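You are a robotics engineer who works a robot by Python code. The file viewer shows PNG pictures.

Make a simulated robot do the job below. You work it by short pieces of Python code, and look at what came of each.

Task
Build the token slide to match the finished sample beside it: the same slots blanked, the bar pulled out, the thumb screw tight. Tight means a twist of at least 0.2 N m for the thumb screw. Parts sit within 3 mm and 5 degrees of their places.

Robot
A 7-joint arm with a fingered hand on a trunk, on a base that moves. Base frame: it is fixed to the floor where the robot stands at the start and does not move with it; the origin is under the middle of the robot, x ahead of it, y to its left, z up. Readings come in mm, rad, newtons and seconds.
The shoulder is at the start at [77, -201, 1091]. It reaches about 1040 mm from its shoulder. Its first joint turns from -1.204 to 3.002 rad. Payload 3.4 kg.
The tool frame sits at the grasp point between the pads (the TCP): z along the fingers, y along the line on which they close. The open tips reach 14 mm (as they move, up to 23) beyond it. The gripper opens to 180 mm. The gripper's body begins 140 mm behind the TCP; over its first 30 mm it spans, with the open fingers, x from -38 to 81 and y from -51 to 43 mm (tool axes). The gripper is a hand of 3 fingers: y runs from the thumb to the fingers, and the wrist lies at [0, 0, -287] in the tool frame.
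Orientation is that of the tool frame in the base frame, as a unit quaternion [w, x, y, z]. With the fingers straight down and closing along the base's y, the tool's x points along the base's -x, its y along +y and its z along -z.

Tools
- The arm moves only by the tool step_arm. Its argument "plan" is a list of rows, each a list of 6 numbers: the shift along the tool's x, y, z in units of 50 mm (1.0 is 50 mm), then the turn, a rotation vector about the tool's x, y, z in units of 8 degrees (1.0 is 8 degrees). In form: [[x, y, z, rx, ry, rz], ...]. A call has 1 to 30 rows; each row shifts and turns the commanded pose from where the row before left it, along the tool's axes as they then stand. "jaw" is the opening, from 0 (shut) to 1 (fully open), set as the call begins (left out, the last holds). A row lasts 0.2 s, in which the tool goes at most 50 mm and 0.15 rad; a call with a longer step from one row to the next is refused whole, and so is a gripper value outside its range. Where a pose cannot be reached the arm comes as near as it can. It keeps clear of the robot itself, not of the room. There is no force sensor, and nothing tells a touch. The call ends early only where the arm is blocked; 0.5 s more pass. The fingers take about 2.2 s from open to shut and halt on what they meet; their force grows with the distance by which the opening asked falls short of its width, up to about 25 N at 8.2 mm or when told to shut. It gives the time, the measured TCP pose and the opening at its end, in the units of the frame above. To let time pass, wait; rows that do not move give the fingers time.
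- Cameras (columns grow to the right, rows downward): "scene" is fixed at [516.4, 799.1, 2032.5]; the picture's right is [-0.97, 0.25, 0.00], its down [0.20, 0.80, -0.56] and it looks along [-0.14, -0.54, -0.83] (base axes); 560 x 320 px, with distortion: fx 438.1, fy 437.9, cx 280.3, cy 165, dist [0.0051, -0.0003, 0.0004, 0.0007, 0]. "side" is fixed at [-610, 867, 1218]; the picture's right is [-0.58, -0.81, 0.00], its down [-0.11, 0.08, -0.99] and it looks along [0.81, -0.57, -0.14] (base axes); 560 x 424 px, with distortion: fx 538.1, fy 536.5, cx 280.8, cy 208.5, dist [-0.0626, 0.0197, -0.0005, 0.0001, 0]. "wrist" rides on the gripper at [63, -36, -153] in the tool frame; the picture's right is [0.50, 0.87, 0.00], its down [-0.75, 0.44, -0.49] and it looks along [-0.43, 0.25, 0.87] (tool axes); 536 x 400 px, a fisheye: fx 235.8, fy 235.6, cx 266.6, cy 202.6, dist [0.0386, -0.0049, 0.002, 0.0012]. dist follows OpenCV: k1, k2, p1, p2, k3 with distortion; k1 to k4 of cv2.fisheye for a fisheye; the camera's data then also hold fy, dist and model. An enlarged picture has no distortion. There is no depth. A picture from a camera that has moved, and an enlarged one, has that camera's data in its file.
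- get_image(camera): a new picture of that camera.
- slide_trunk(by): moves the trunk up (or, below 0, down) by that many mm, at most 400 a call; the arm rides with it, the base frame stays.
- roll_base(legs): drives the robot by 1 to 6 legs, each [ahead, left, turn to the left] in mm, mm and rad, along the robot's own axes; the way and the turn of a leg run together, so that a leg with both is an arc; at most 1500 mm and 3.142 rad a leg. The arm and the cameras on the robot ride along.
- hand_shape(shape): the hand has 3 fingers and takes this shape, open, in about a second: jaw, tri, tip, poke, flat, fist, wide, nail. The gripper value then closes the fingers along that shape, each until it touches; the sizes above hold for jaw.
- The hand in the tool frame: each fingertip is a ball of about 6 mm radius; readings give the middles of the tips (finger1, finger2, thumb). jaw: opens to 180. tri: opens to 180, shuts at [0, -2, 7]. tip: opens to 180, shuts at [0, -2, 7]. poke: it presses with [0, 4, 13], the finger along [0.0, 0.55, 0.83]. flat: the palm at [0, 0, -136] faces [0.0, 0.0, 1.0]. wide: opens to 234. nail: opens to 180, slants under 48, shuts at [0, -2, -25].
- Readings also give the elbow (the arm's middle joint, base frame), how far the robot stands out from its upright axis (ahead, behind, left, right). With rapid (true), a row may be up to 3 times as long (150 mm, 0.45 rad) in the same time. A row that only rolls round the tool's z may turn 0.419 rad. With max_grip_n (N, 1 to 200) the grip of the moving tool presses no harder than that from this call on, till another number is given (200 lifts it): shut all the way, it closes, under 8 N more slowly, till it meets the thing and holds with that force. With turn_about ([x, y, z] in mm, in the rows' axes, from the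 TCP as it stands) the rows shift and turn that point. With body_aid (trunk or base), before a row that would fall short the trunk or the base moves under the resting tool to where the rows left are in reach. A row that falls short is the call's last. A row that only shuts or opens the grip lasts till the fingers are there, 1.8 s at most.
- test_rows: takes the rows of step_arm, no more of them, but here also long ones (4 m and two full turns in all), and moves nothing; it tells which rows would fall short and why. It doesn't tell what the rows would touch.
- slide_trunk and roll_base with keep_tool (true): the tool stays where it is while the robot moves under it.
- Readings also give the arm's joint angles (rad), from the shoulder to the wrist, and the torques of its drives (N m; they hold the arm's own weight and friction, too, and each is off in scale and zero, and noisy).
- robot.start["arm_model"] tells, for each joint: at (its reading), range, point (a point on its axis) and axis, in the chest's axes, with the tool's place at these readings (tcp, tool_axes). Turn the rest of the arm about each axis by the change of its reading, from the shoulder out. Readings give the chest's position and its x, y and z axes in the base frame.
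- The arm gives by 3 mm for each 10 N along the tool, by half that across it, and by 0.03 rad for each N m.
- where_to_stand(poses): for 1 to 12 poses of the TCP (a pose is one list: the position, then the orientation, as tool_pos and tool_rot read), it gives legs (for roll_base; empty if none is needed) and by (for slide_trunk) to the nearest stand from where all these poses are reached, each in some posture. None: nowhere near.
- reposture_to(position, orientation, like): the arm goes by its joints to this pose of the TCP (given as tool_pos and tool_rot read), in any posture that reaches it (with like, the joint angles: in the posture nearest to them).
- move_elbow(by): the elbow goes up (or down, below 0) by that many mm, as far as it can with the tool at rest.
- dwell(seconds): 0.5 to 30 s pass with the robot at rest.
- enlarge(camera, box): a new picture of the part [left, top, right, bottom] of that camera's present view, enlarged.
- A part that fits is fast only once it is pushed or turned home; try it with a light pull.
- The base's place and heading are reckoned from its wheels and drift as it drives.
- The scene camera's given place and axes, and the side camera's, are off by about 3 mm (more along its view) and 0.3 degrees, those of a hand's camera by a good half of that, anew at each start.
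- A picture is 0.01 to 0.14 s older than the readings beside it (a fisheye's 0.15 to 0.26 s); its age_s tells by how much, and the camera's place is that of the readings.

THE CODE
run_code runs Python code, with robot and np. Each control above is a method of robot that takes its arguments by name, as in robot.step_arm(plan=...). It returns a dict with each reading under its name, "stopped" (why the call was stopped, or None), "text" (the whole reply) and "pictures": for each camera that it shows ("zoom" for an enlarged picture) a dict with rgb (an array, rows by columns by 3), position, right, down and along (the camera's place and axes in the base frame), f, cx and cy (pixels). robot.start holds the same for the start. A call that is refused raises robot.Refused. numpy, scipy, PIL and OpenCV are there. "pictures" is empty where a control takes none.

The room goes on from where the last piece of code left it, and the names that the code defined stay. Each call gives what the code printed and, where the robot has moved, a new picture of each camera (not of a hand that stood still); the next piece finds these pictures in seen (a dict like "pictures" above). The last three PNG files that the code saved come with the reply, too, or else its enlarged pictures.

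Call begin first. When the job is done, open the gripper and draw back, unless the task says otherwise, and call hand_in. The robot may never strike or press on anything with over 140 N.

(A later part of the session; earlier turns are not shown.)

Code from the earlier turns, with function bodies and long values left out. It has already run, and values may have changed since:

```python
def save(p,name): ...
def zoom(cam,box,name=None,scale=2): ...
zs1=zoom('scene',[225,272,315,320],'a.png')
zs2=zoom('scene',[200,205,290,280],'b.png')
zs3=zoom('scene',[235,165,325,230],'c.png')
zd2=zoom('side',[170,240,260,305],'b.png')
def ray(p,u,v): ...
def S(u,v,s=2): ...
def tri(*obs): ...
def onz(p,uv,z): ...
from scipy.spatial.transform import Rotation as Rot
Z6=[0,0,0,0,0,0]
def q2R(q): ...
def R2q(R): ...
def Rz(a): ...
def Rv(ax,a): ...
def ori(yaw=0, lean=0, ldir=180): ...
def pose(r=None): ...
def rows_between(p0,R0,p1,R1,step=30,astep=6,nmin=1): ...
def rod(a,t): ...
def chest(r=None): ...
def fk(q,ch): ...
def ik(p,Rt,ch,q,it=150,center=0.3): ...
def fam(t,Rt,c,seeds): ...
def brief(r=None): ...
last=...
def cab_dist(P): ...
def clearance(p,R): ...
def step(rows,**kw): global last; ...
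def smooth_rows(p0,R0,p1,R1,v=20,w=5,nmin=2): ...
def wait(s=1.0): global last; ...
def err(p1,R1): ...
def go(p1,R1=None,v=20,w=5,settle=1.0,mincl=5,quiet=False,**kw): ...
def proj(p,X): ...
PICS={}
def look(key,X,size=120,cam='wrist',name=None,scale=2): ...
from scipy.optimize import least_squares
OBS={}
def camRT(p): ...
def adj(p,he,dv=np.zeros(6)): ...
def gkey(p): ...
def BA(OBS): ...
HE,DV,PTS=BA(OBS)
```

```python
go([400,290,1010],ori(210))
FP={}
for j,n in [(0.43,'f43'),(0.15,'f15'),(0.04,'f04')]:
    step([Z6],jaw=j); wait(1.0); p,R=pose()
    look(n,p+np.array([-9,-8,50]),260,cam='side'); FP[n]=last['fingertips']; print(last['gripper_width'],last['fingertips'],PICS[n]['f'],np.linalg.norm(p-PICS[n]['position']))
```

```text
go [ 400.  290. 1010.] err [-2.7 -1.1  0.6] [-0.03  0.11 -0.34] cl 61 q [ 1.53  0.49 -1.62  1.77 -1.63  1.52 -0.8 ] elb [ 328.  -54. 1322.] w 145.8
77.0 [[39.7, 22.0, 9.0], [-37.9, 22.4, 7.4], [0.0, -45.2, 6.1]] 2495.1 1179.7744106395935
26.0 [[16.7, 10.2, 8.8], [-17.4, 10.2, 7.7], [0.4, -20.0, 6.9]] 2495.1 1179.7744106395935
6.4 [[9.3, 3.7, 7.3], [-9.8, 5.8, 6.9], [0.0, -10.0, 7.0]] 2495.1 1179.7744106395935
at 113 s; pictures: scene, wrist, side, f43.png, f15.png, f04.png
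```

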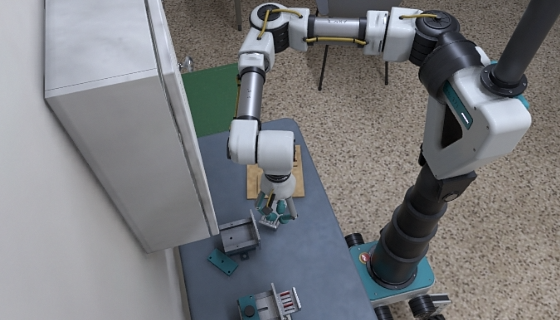

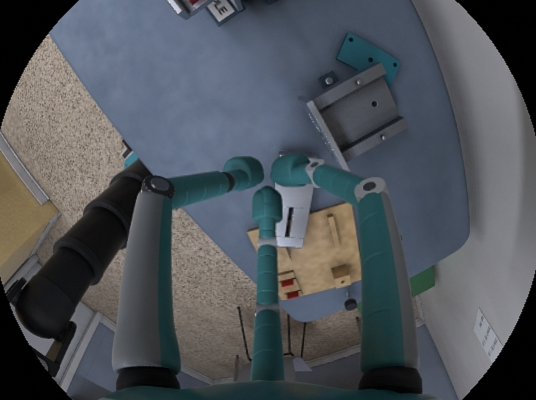

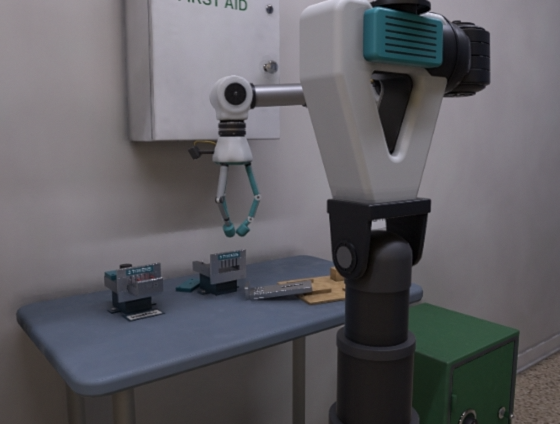

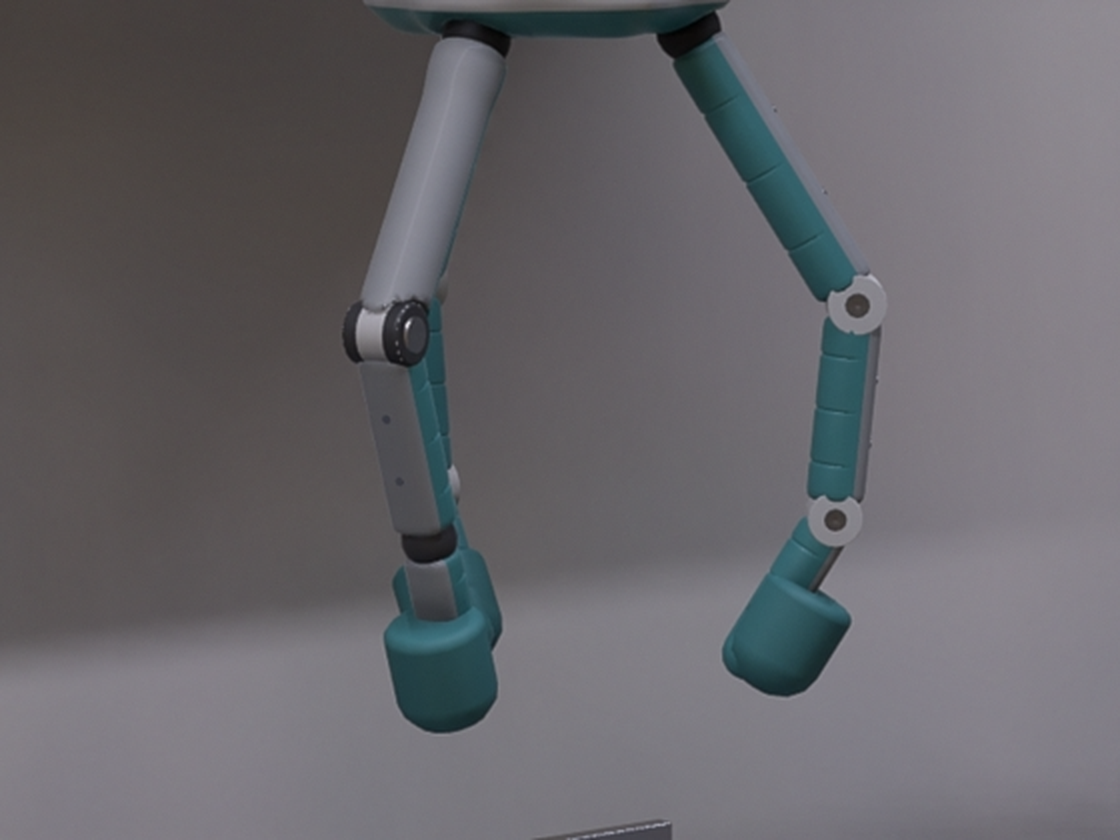

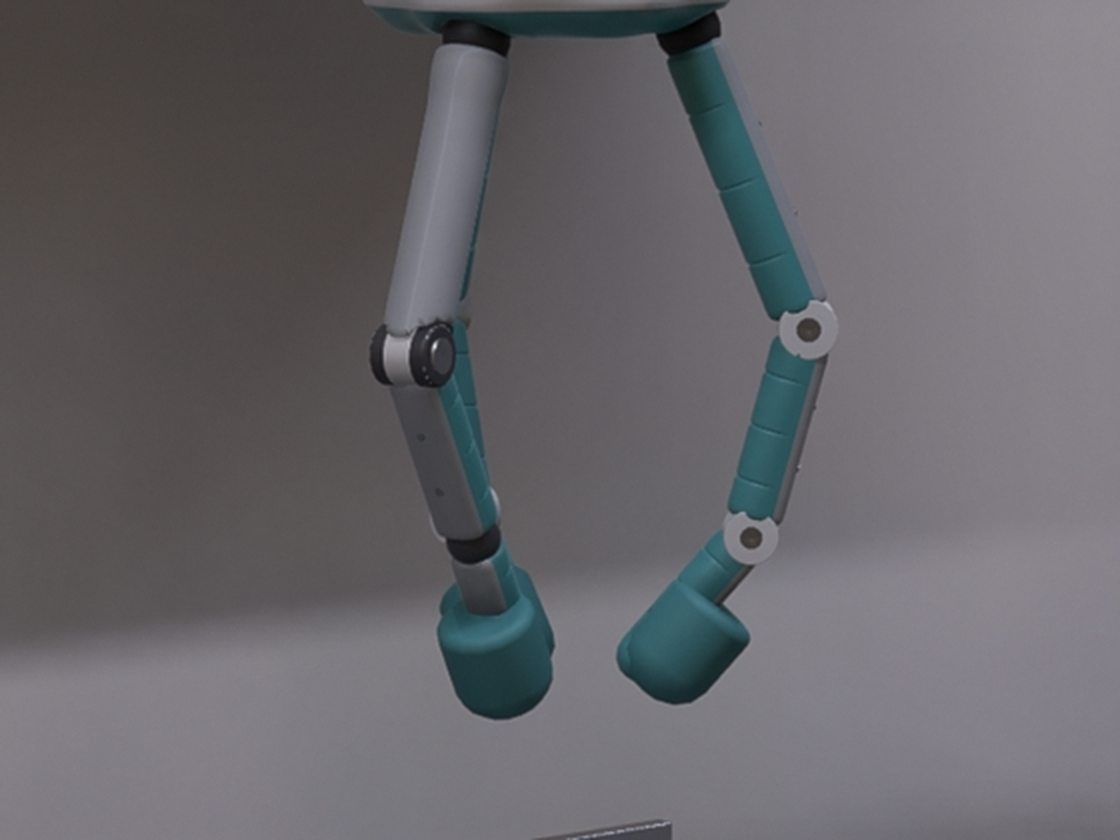

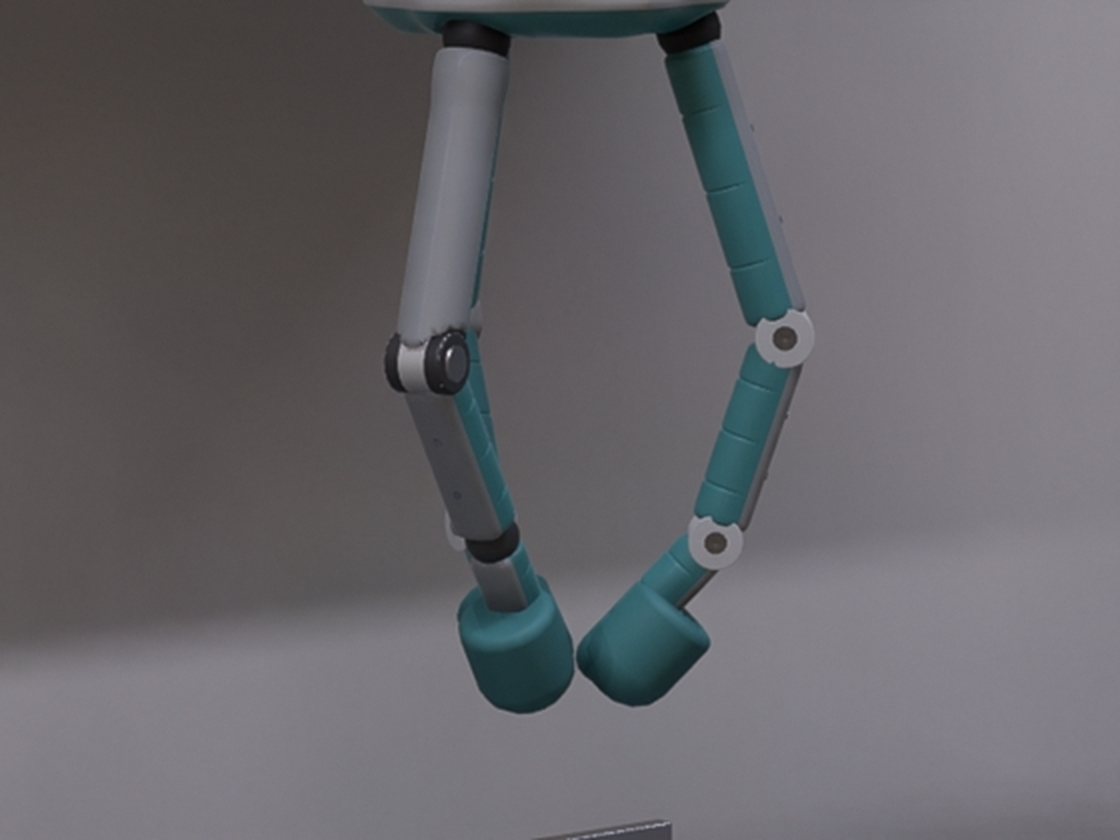

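```python
go([330,370,950],ori(210),jaw=0.43)
go([330,370,870],ori(210))
z0=pose()[0][2]
log=[]
for i in range(1,20):
    step([[0,0,0.02,0,0,0]]); p,R=pose(); ft=np.array(last['fingertips'])
    print(i,p.round(1),'dz',round(p[2]-(z0-i),1),'tipz',ft[:,2],'r',np.hypot(ft[:,0],ft[:,1]).round(1),'tq',last['joint torques'])
    if p[2]-(z0-i)>2.2: break
look('touch',pose()[0]+np.array([-9,-8,0]),200,cam='side')
```

```text
go [330. 370. 950.] err [-0.1  0.3  1.2] [-0.2   0.3   0.27] cl 76 q [ 1.43  0.29 -1.67  1.8  -1.74  1.47 -0.57] elb [ 347.   20. 1282.] w 76.9
go [330. 370. 870.] err [3.7 1.  0.9] [ 0.23 -0.41  0.13] cl 144 q [ 1.32  0.27 -1.75  1.72 -1.86  1.36 -0.59] elb [ 338.   23. 1235.] w 76.9
1 [332.3 370.1 868.4] dz -1.5 tipz [8.2 8.5 7.7] r [45.  44.4 45.1] tq [18.58, -0.29, 8.65, 2.45, 0.77, -0.1, -0.07]
2 [329.9 368.8 866.6] dz -2.3 tipz [8.2 8.5 7.7] r [45.  44.4 45.1] tq [18.47, -1.19, 8.67, 2.35, 0.78, -0.1, 0.01]
3 [329.8 368.8 866.4] dz -1.5 tipz [8.2 8.5 7.7] r [45.  44.4 45.1] tq [18.92, -1.03, 8.95, 2.41, 0.87, -0.04, -0.04]
4 [330.3 369.1 864.2] dz -2.7 tipz [8.2 8.5 7.7] r [45.  44.4 45.1] tq [18.56, -1.19, 8.52, 2.2, 0.78, -0.12, -0.05]
5 [331.5 369.6 862.1] dz -3.8 tipz [8.2 8.5 7.7] r [45.  44.4 45.1] tq [18.6, -1.1, 8.67, 2.07, 0.78, -0.1, -0.04]
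6 [331.6 369.6 861.8] dz -3.1 tipz [8.2 8.5 7.7] r [45.  44.4 45.1] tq [18.72, -0.87, 8.96, 2.38, 0.89, -0.04, -0.03]
7 [331.  369.9 862.1] dz -1.8 tipz [8.2 8.5 7.7] r [45.  44.4 45.1] tq [18.82, -0.94, 8.66, 2.03, 0.8, -0.12, -0.07]
8 [331.1 370.  861.9] dz -1.0 tipz [8.2 8.5 7.7] r [45.  44.4 45.1] tq [18.73, -1.17, 8.95, 2.18, 0.9, -0.02, -0.03]
9 [329.7 371.3 859.7] dz -2.2 tipz [8.2 8.5 7.7] r [45.  44.4 45.1] tq [18.74, -0.99, 8.59, 2.25, 0.8, -0.11, 0.02]
10 [329.6 370.9 859.4] dz -1.5 tipz [8.2 8.5 7.7] r [45.  44.4 45.1] tq [18.71, -0.31, 8.74, 2.5, 0.77, -0.11, 0.02]
11 [330.2 372.  858.7] dz -1.2 tipz [8.2 8.5 7.7] r [45.  44.4 45.1] tq [18.56, -1.1, 8.64, 2.1, 0.76, -0.11, -0.1]
12 [330.  371.4 857.3] dz -1.6 tipz [8.2 8.5 7.7] r [45.  44.4 45.1] tq [18.52, -0.42, 8.71, 2.49, 0.78, -0.09, -0.06]
13 [330.1 371.2 856.8] dz -1.1 tipz [8.2 8.5 7.7] r [45.  44.4 45.1] tq [18.5, -1.13, 8.61, 2.22, 0.77, -0.11, -0.09]
14 [330.5 371.4 855.3] dz -1.6 tipz [8.2 7.6 7.7] r [45.  44.9 45.1] tq [18.13, -0.17, 8.11, 2.09, 0.68, -0.13, -0.08]
15 [330.7 371.2 854.9] dz -1.0 tipz [7.4 7.6 7.7] r [45.4 44.9 45.1] tq [17.39, -1.05, 7.66, 1.7, 0.52, -0.13, -0.01]
16 [330.8 371.3 854.8] dz -0.1 tipz [7.4 7.6 7.7] r [45.4 44.9 45.1] tq [17.57, 0.2, 7.42, 2.23, 0.49, -0.2, -0.07]
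17 [331.  371.1 853.8] dz -0.1 tipz [7.2 7.6 7.7] r [44.3 44.9 45.1] tq [17.09, -0.16, 6.6, 0.87, 0.12, 0.02, -0.09]
18 [330.9 371.1 853.8] dz 0.9 tipz [7.2 7.6 7.7] r [44.3 44.9 45.1] tq [15.98, -0.39, 5.99, 1.14, -0.01, -0.03, -0.08]
19 [330.7 371.2 853.7] dz 1.8 tipz [7.7 7.6 7.7] r [45.6 44.9 45.1] tq [15.43, -0.06, 5.25, 1.02, -0.1, -0.03, -0.13]
at 129 s; pictures: scene, wrist, side, touch.png
```

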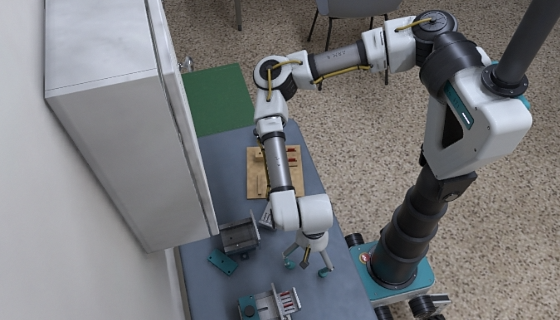

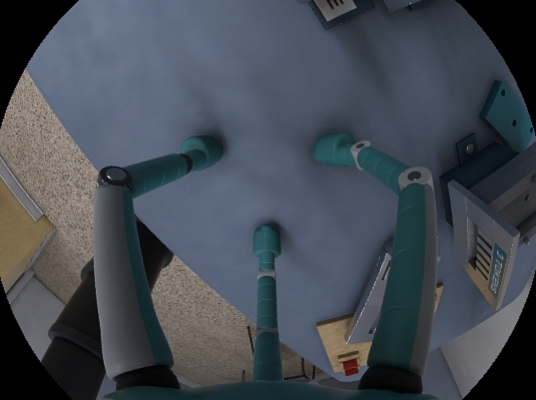

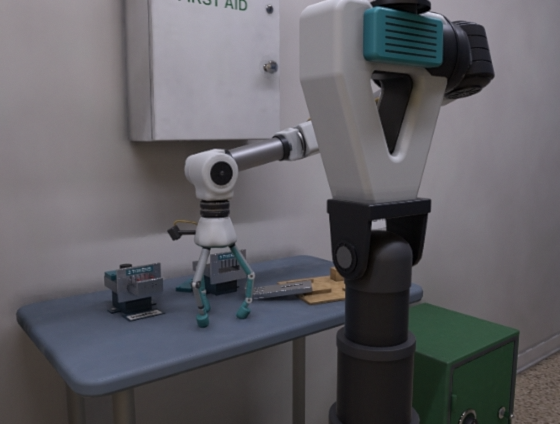

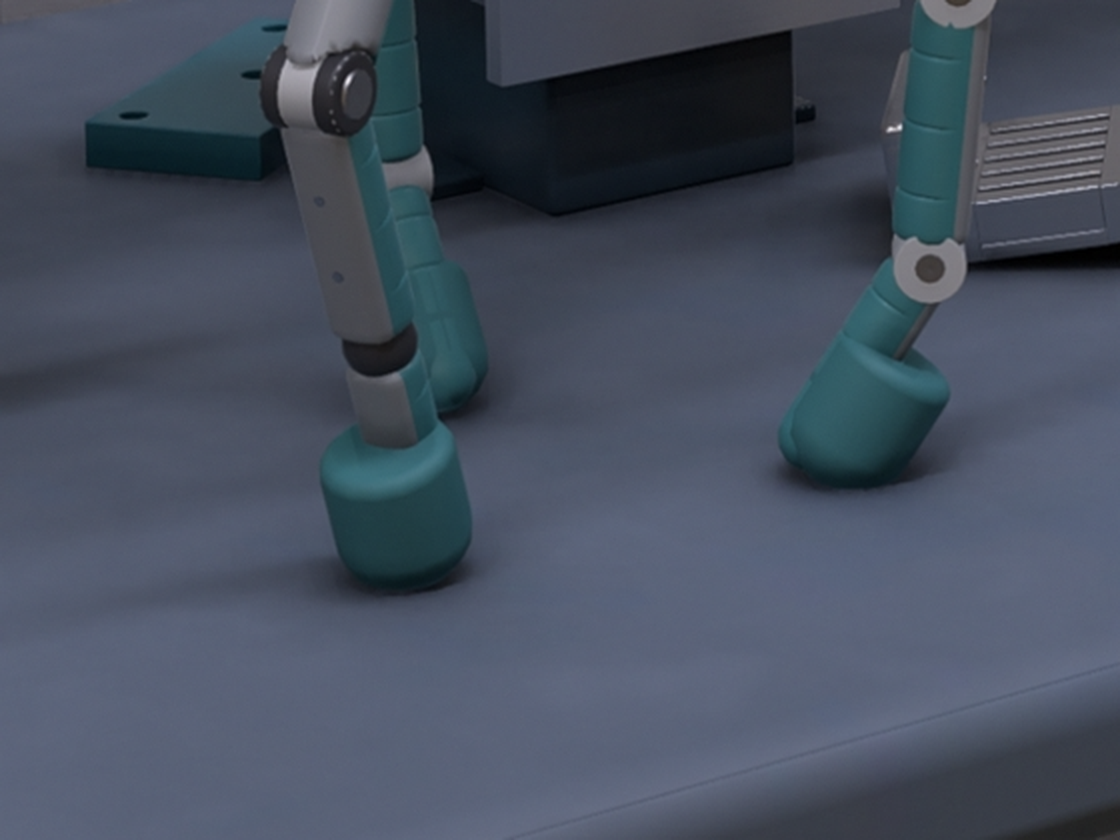

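```python
CMD=[np.array([330.6,370.6,850.1]),ori(210)]
_step=step
def step(rows,**kw):
    ok=_step(rows,**kw)
    for r_ in rows:
        CMD[0]=CMD[0]+CMD[1]@np.array(r_[:3])*50; CMD[1]=CMD[1]@Rot.from_rotvec(np.radians(np.array(r_[3:],float)*8)).as_matrix()
    return ok
def go(p1,R1=None,v=20,w=5,settle=1.0,mincl=5,quiet=False,**kw):
    p0,R0=CMD; p1=np.array(p1,float); R1=R0 if R1 is None else R1
    rows,cl=smooth_rows(p0,R0,p1,R1,v,w)
    assert cl>mincl,('cabinet clearance',cl)
    ok=step(rows,**kw)
    if settle: wait(settle)
    if not quiet: print('go',p1.round(1),'err',*err(p1,R1),'cl',round(cl),'q',np.round(last['joint angles'],2),'elb',np.round(last['elbow']),'w',last['gripper_width'])
    assert ok
def tq(n=3):
    out=[]
    for i in range(n): out.append(wait(0.5)['joint torques'])
    return np.mean(out,0)
def force(t,t0):
    pp,RR,pts,axs=fk(last['joint angles'],chest()); Jv=np.cross(axs,pp-pts)/1000
    W=np.array([1/.35,1/.5,1/.25,1/.25,1/.07,1/.07,0])
    return -np.linalg.lstsq(Jv*W[:,None],(np.array(t)-t0)*W,rcond=None)[0]   # force on the hand from outside
def tips():
    ft=np.array(last['fingertips']); return 'r',np.hypot(ft[:,0],ft[:,1]).round(1),'z',ft[:,2]
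tc=np.array(last['joint torques'])
go([330.6,370.6,870]); t0=tq(); print('force at last touch',force(tc,t0))
step([Z6],jaw=0.06); wait(1); t0=tq()
for i in range(1,14):
    step([[0,0,0.03,0,0,0]]); p,R=pose(); F=force(last['joint torques'],t0)
    print(CMD[0][2].round(1),p.round(1),'F',F.round(1),*tips())
    if F[2]>5: break
look('touch',pose()[0]+np.array([-9,-8,0]),200,cam='side')
go([330.6,370.6,900])
```

```text
go [330.6 370.6 870. ] err [ 1.4 -1.7 -0.5] [ 0.31 -0.27  0.13] cl 149 q [ 1.32  0.27 -1.75  1.72 -1.87  1.36 -0.59] elb [ 338.   24. 1238.] w 78.0
force at last touch [-0.861 -0.086 11.087]
868.5 [331.6 369.2 866.4] F [-0.1 -0.3  1.2] r [11.3 11.9 12.2] z [7.  6.  6.8]
867.0 [331.5 368.8 865.4] F [-0.2 -0.1  1. ] r [11.3 11.9 12.2] z [7.  6.  6.8]
865.5 [331.6 368.7 865.3] F [0.  0.  0.3] r [11.3 11.9 12.2] z [7.  6.  6.8]
864.0 [331.1 370.  862.7] F [-0.1 -0.2  1. ] r [11.3 11.9 12.2] z [7.  6.  6.8]
862.5 [331.1 369.9 863.8] F [ 0.1 -0.3  1. ] r [11.3 11.9 12.2] z [7.  6.  6.8]
861.0 [331.2 368.8 861.6] F [-0.1 -0.3  1.4] r [11.3 11.9 12.2] z [7.  6.  6.8]
859.5 [330.4 369.  858.5] F [ 0.1 -0.3  0.9] r [11.3 11.9 12.2] z [7.  6.  6.8]
858.0 [331.  369.1 857.9] F [ 0.2  0.2 -1.1] r [11.3 11.9 12.2] z [7.  6.  6.8]
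856.5 [331.9 369.6 856.3] F [-0.1 -0.3  1.1] r [11.3 11.9 12.2] z [7.  6.  6.8]
855.0 [331.3 370.4 854.5] F [-0.  -0.3  1.4] r [11.3 11.9 12.2] z [7.  6.  6.8]
853.5 [331.4 370.6 854.2] F [-0.4 -0.7  2.9] r [11.3 11.9 12.2] z [7.  6.  6.8]
852.0 [331.4 370.9 854. ] F [-0.7 -1.2  6.5] r [11.3 11.9 11.2] z [7.  6.  7.5]
go [330.6 370.6 900. ] err [ 0.1 -1.9 -0.1] [ 0.23 -0.41  0.27] cl 145 q [ 1.36  0.28 -1.74  1.76 -1.82  1.39 -0.58] elb [ 343.   21. 1259.] w 10.6
at 146 s; pictures: scene, wrist, side, touch.png
```

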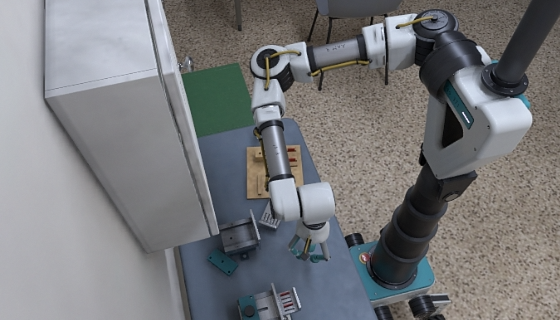

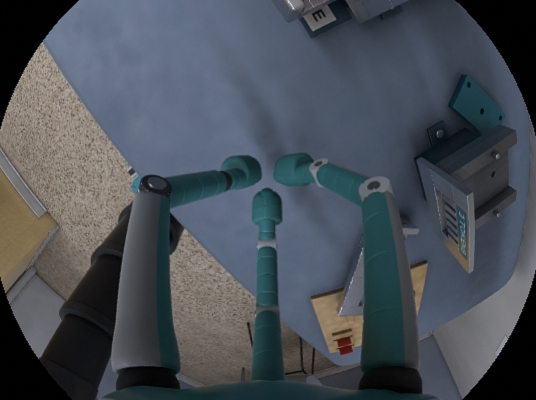

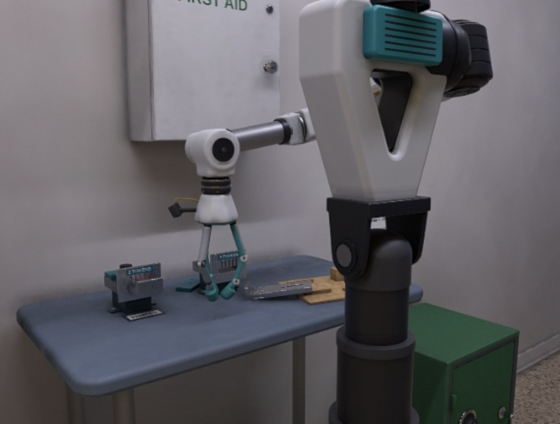

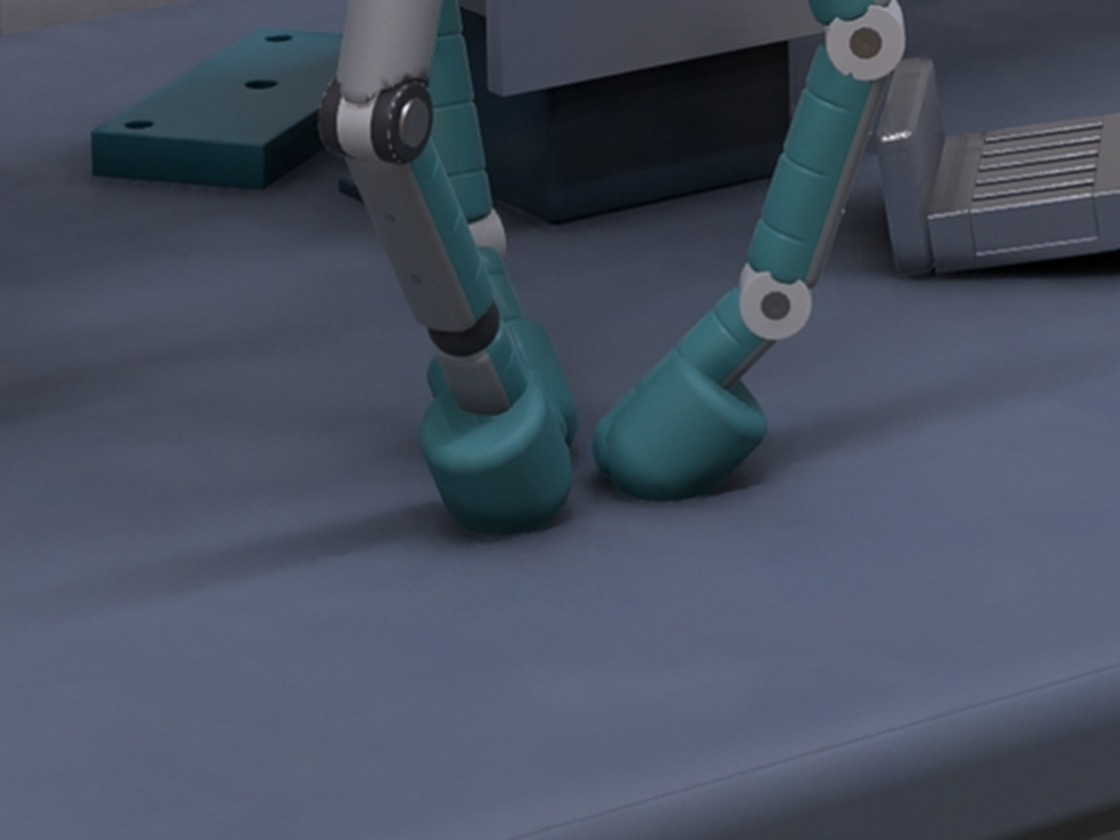

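```python
go([350,420,1000],ori(240),jaw=0.85)
go([440,510,1000],ori(240))
look('sampA',(470,490,915),180)
go([450,460,1000],ori(150),quiet=True,settle=0)
go([450,460,1000],ori(60))
look('sampB',(470,490,915),180)
```

```text
go [ 350.  420. 1000.] err [ 0.7 -1.7 -1.3] [ 0.47 -0.13  0.  ] cl 126 q [ 1.51  0.18 -1.64  1.68 -1.65  1.49 -1.11] elb [ 357.   62. 1313.] w 154.6
go [ 440.  510. 1000.] err [ 1.  -2.1  1.9] [ 0.43 -0.28  0.16] cl 84 q [ 1.51 -0.08 -1.62  1.16 -1.62  1.5  -1.37] elb [ 352.  161. 1316.] w 154.6
go [ 450.  460. 1000.] err [ 0.1 -1.   0.8] [ 0.31 -0.08 -0.41] cl 15 q [ 1.48  0.04 -1.57  1.26 -1.66  1.53  1.75] elb [ 356.  114. 1306.] w 154.6
at 165 s; pictures: scene, wrist, side, sampA.png, sampB.png
```

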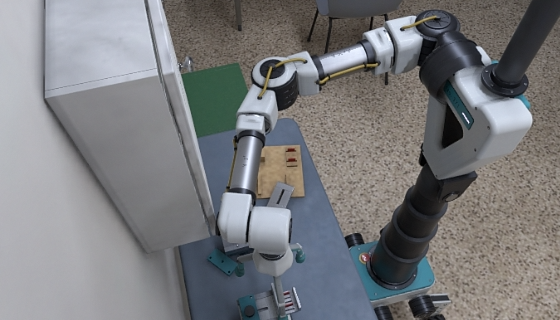

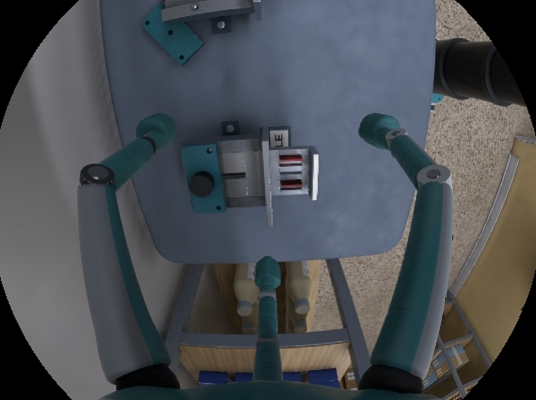

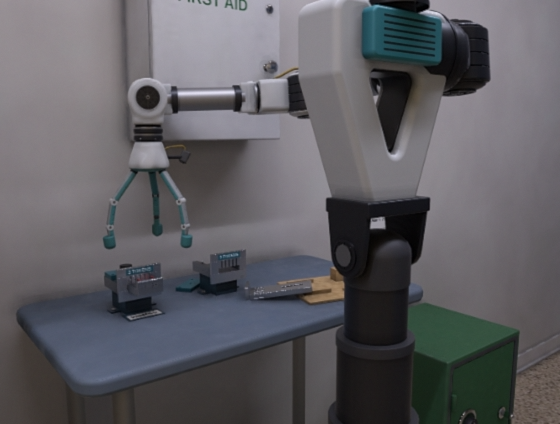

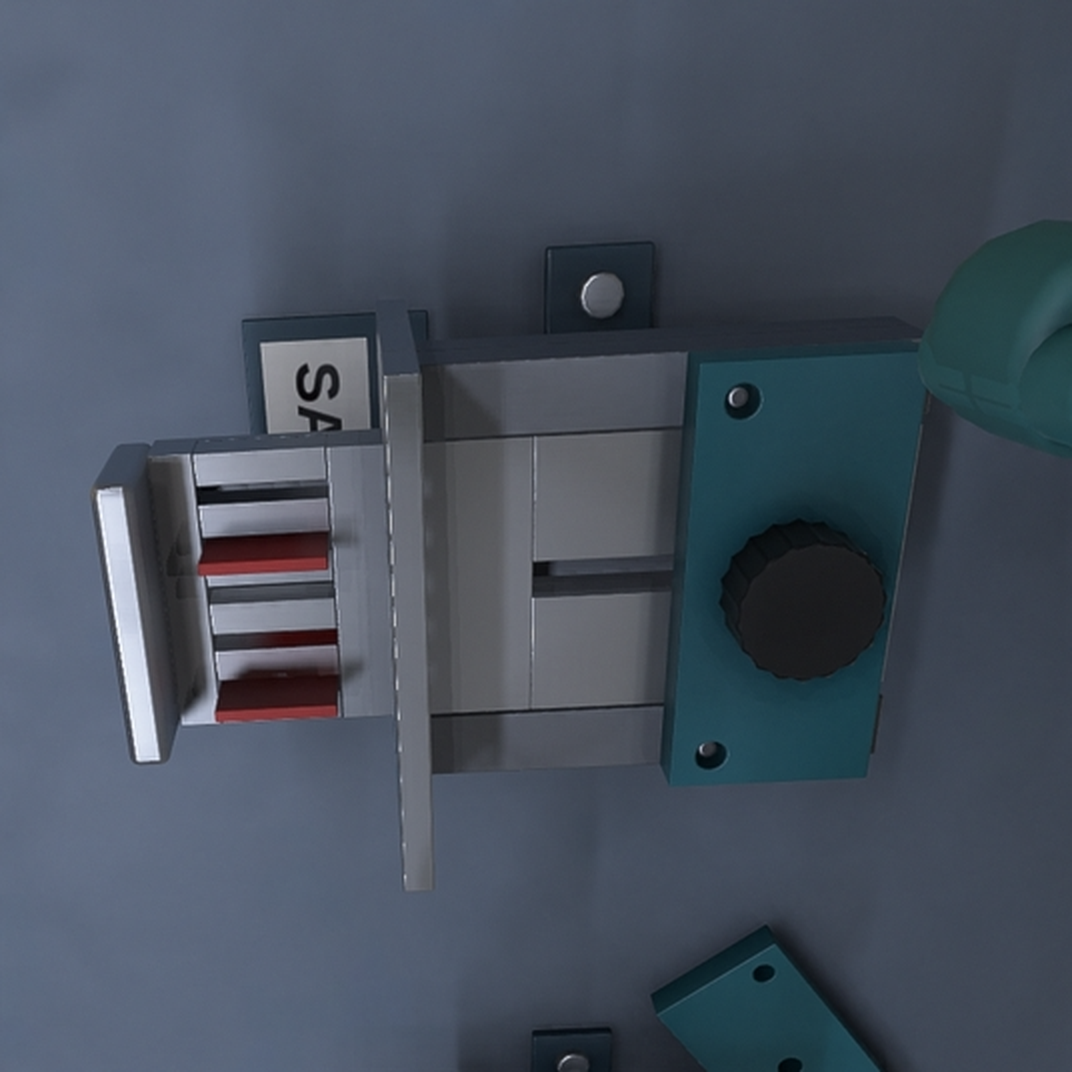

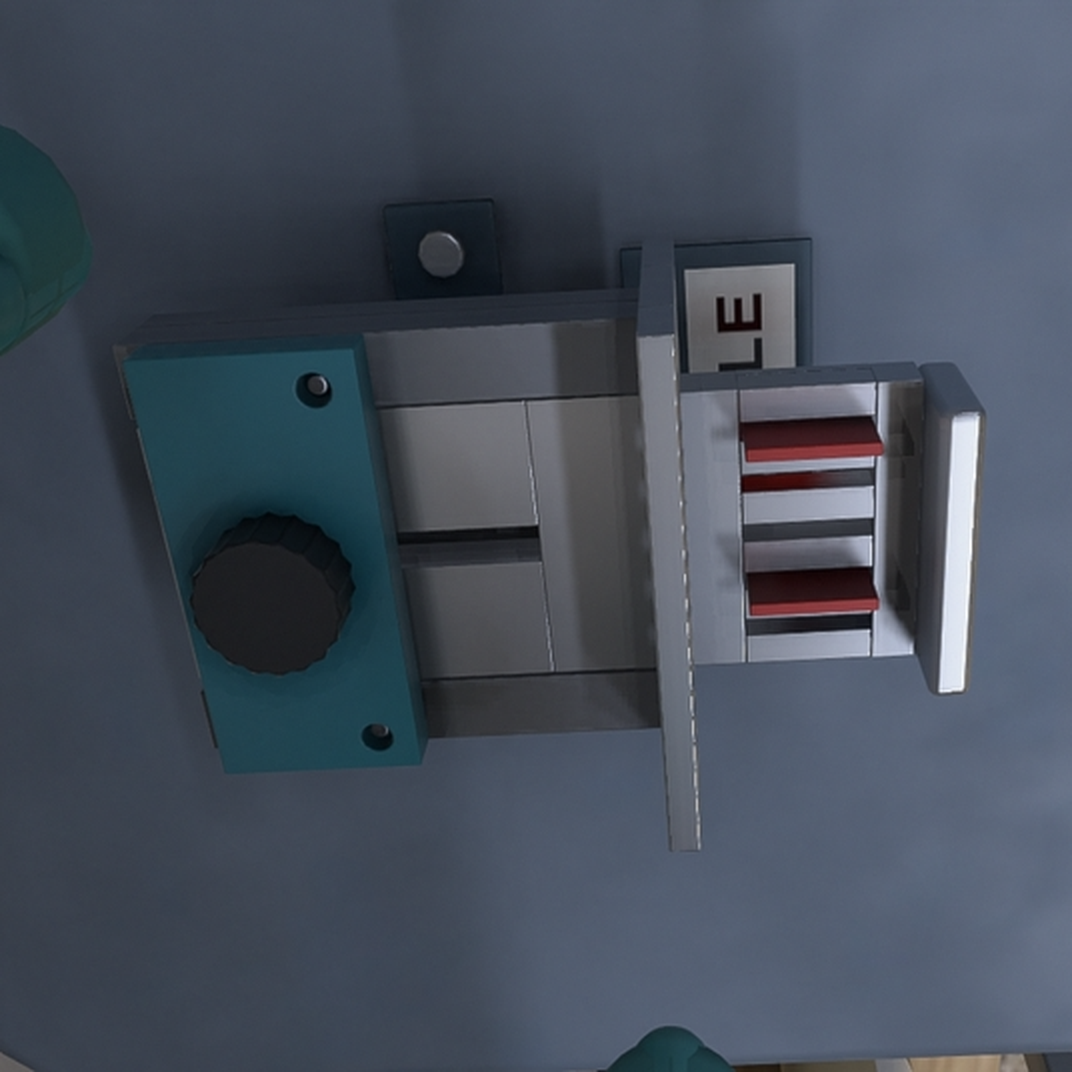

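```python
OS={}
OS['sampA']=dict(ftfP=(386,376),ftbP=(419,374),ftfM=(404,890),ftbM=(434,889),l2P=(534,436),l2M=(530,708),l3P=(326,447),l3M=(341,717),l4P=(192,453),hPf=(98,490),hPb=(121,489),hMf=(137,760),hMb=(159,760),b4fP=(200,564),b4fM=(199,576),b4rM=(328,571),b4rP=(327,558),b1fP=(218,710),b1fM=(217,721),b1rM=(337,716),b1rP=(337,704),cfP=(698,364),cfM=(671,785),crM=(867,777),chP=(742,401),chM=(711,755),knob=(811,612))
OS['sampB']=dict(ftfM=(673,336),ftbM=(637,336),ftfP=(701,850),ftbP=(670,851),l2M=(526,401),l2P=(553,670),l3M=(738,390),l3P=(747,661),l4P=(871,656),hMf=(978,414),hMb=(953,415),hPf=(962,690),hPb=(939,690),b1rM=(746,447),b1rP=(747,460),b1fP=(883,455),b1fM=(881,442),b4rM=(750,603),b4rP=(751,615),b4fP=(878,609),b4fM=(877,597),cfM=(358,348),crM=(124,359),cfP=(421,765),chM=(314,390),chP=(377,737),knob=(265,608))
PICS['zs1']=dict(zs1,cam='scene')
OS['samp1']=dict(b1rM=(524,441),b1fM=(639,399),b4rM=(592,523),b4fM=(707,484),ftfM=(420,503),ftbM=(390,515),ftfP=(651,757),ftbP=(625,766),chP=(319,691),cfP=(366,694))
OS['samp2']=dict(chM=(146,698),chP=(417,793),cfP=(466,778),crM=(36,781),knob=(270,826),l2M=(259,561),l2P=(479,642),b1fP=(549,366),b1rP=(456,470))
O2=dict(OBS); O2.update({k:{'s_'+n:v for n,v in o.items()} for k,o in OS.items()})
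HE,DV,PTS=BA(O2); print('HE',HE[:3],np.degrees(HE[3:]))
def frame(P,M):
    y=P-M; y[2]=0; y/=np.linalg.norm(y); return (P+M)/2*[1,1,0],np.c_[[y[1],-y[0],0],y,[0,0,1]]
so,sR=frame(PTS['s_ftfP'],PTS['s_ftfM']); print(so,np.degrees(np.arctan2(sR[1,0],sR[0,0])))
for n,X in PTS.items():
    if n.startswith('s_'): print(n,(sR.T@(X-so)).round(1))
bo,bR=frame(PTS['ftfP'],PTS['ftfM']); print(bo,np.degrees(np.arctan2(bR[1,0],bR[0,0])))
for n in ['hole','pinM','pinP','rMi','rPi','rMo','rPo','wM','wP','ftbP','ftfP']: print(n,(bR.T@(PTS[n]-bo)).round(1))
go([350,300,1020],ori(60),quiet=True,settle=0)
go([330,-20,970],ori(60))
look('blA',(287,15,868),110); look('scA',(377,-93,868),90)
```

```text
{'body1': np.float64(0.25), 'body2': np.float64(0.35), 'body3': np.float64(0.22), 'plate3': np.float64(0.19), 'bar1': np.float64(0.43), 'bar2': np.float64(0.47), 'bar3': np.float64(0.37), 'zs2': np.float64(0.36), 'zd2': np.float64(0.43), 'zs3': np.float64(0.3), 'sampA': np.float64(0.51), 'sampB': np.float64(0.37), 'samp1': np.float64(0.47), 'samp2': np.float64(0.31)}
HE [-0.607 -0.437 -0.228] [-0.008  0.049 -0.118]
[447.221 487.057   0.   ] 2.9324621415372842
s_ftfP [  0.   47.5 943.5]
s_ftbP [  5.4  47.5 943.5]
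s_ftfM [  0.  -47.5 943.2]
s_ftbM [  5.6 -47.7 943.4]
s_l2P [ 27.7  27.6 907.8]
s_l2M [ 27.5 -27.8 908.2]
s_l3P [-11.   27.6 907.7]
s_l3M [-11.  -27.8 908.2]
s_l4P [-35.7  27.8 907.8]
s_hPf [-50.5  26.7 925.1]
s_hPb [-46.4  26.6 924.9]
s_hMf [-50.6 -26.7 925.2]
s_hMb [-46.3 -26.8 925.4]
s_b4fP [-34.9  10.9 921.1]
s_b4fM [-35.1   8.7 921.3]
s_b4rM [-11.5   8.4 921.2]
s_b4rP [-11.5  10.9 921.1]
s_b1fP [-35.2 -18.9 920.5]
s_b1fM [-34.9 -21.1 921.1]
s_b1rM [-11.6 -21.3 921. ]
s_b1rP [-11.4 -18.9 920.8]
s_cfP [ 54.6  41.4 918.3]
s_cfM [ 54.  -41.6 918.2]
s_crM [ 94.  -41.8 918.1]
s_chP [ 62.4  34.8 918.5]
s_chM [ 62.4 -34.9 918.6]
s_knob [ 74.5  -0.1 931.2]
[458.624 268.16    0.   ] 2.908011798316447
hole [ 74.7  -0.  895.5]
pinM [ 62.7 -35.  914.1]
pinP [ 62.6  35.  914.3]
rMi [ 99.3 -28.5 907.9]
rPi [ 99.2  28.6 907.9]
rMo [ 99.4 -41.6 907.7]
rPo [ 99.3  41.7 907.8]
wM [  0.1 -28.7 895.8]
wP [ -0.6  28.4 897.2]
ftbP [  5.3  47.6 943. ]
ftfP [ -0.   47.6 943.1]
go [330. -20. 970.] err [ 0.7 -1.1 -3.5] [ 0.26  0.02 -0.41] cl 125 q [ 1.38  1.35 -1.6   2.06 -1.71  1.4   1.25] elb [  88. -271. 1322.] w 154.6
at 175 s; pictures: scene, wrist, side, blA.png, scA.png
```

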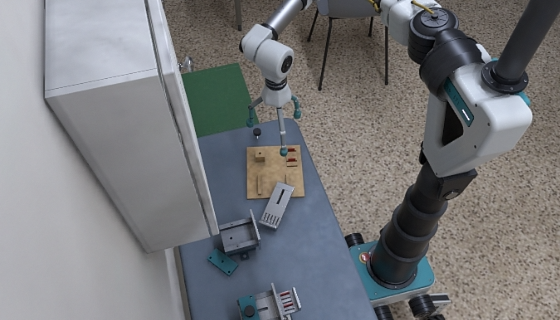

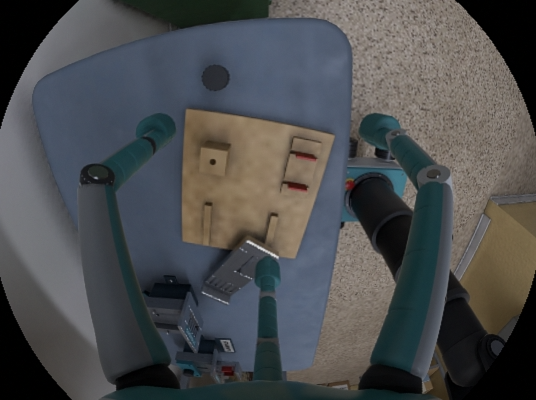

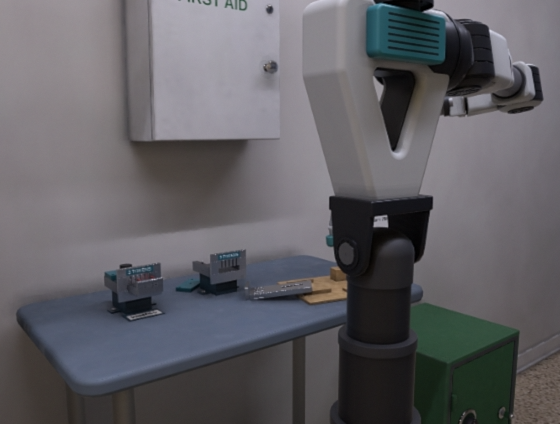

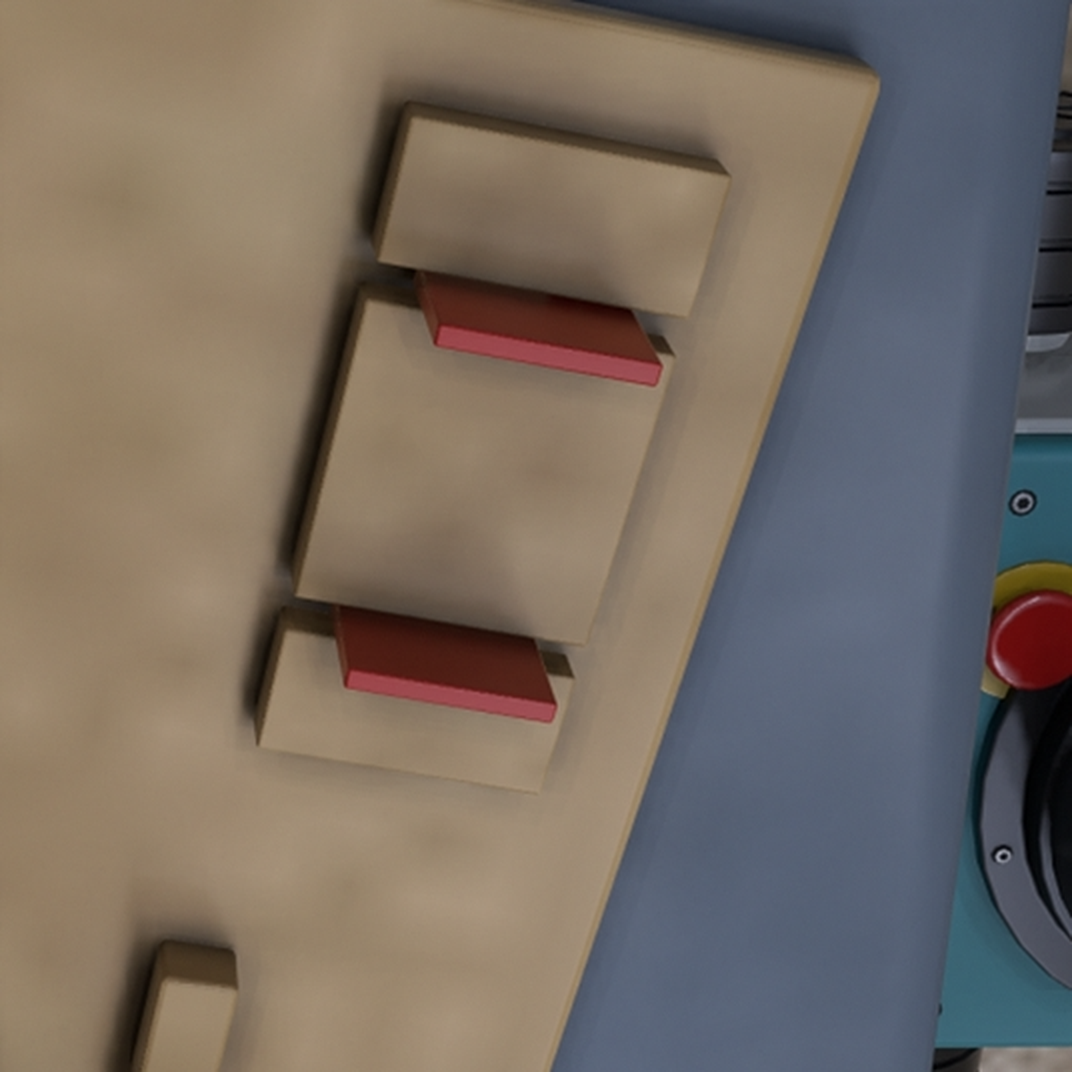

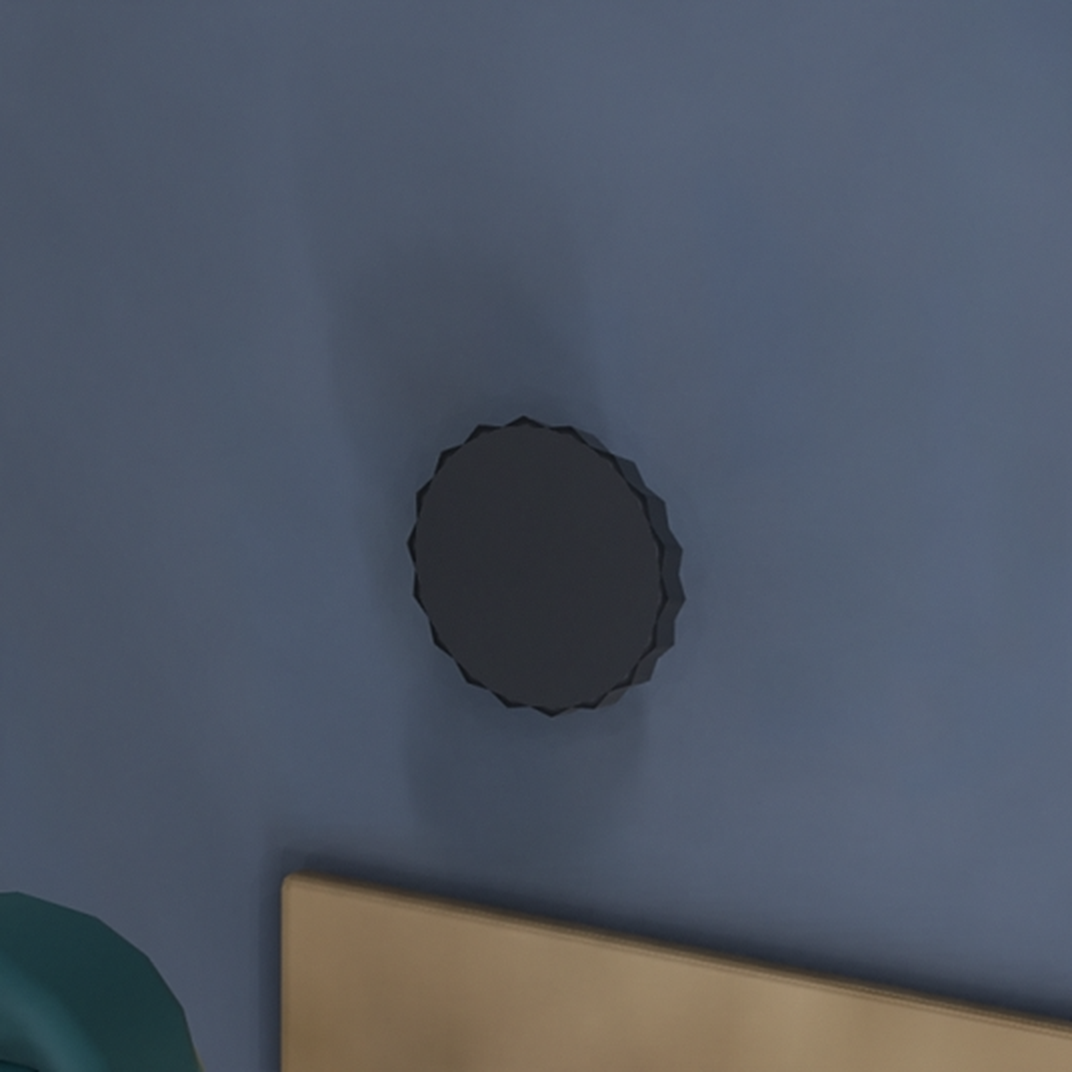

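```python
go([320,-10,960],ori(200))
look('blB',(287,15,868),110); look('scB',(377,-93,868),90)
```

```text
go [320. -10. 960.] err [ 0.9 -0.7 -2. ] [ 0.38 -0.17 -0.08] cl 129 q [ 1.43  1.35 -1.66  2.09 -1.72  1.38 -1.15] elb [  88. -271. 1316.] w 154.6
at 185 s; pictures: scene, wrist, side, blB.png, scB.png
```

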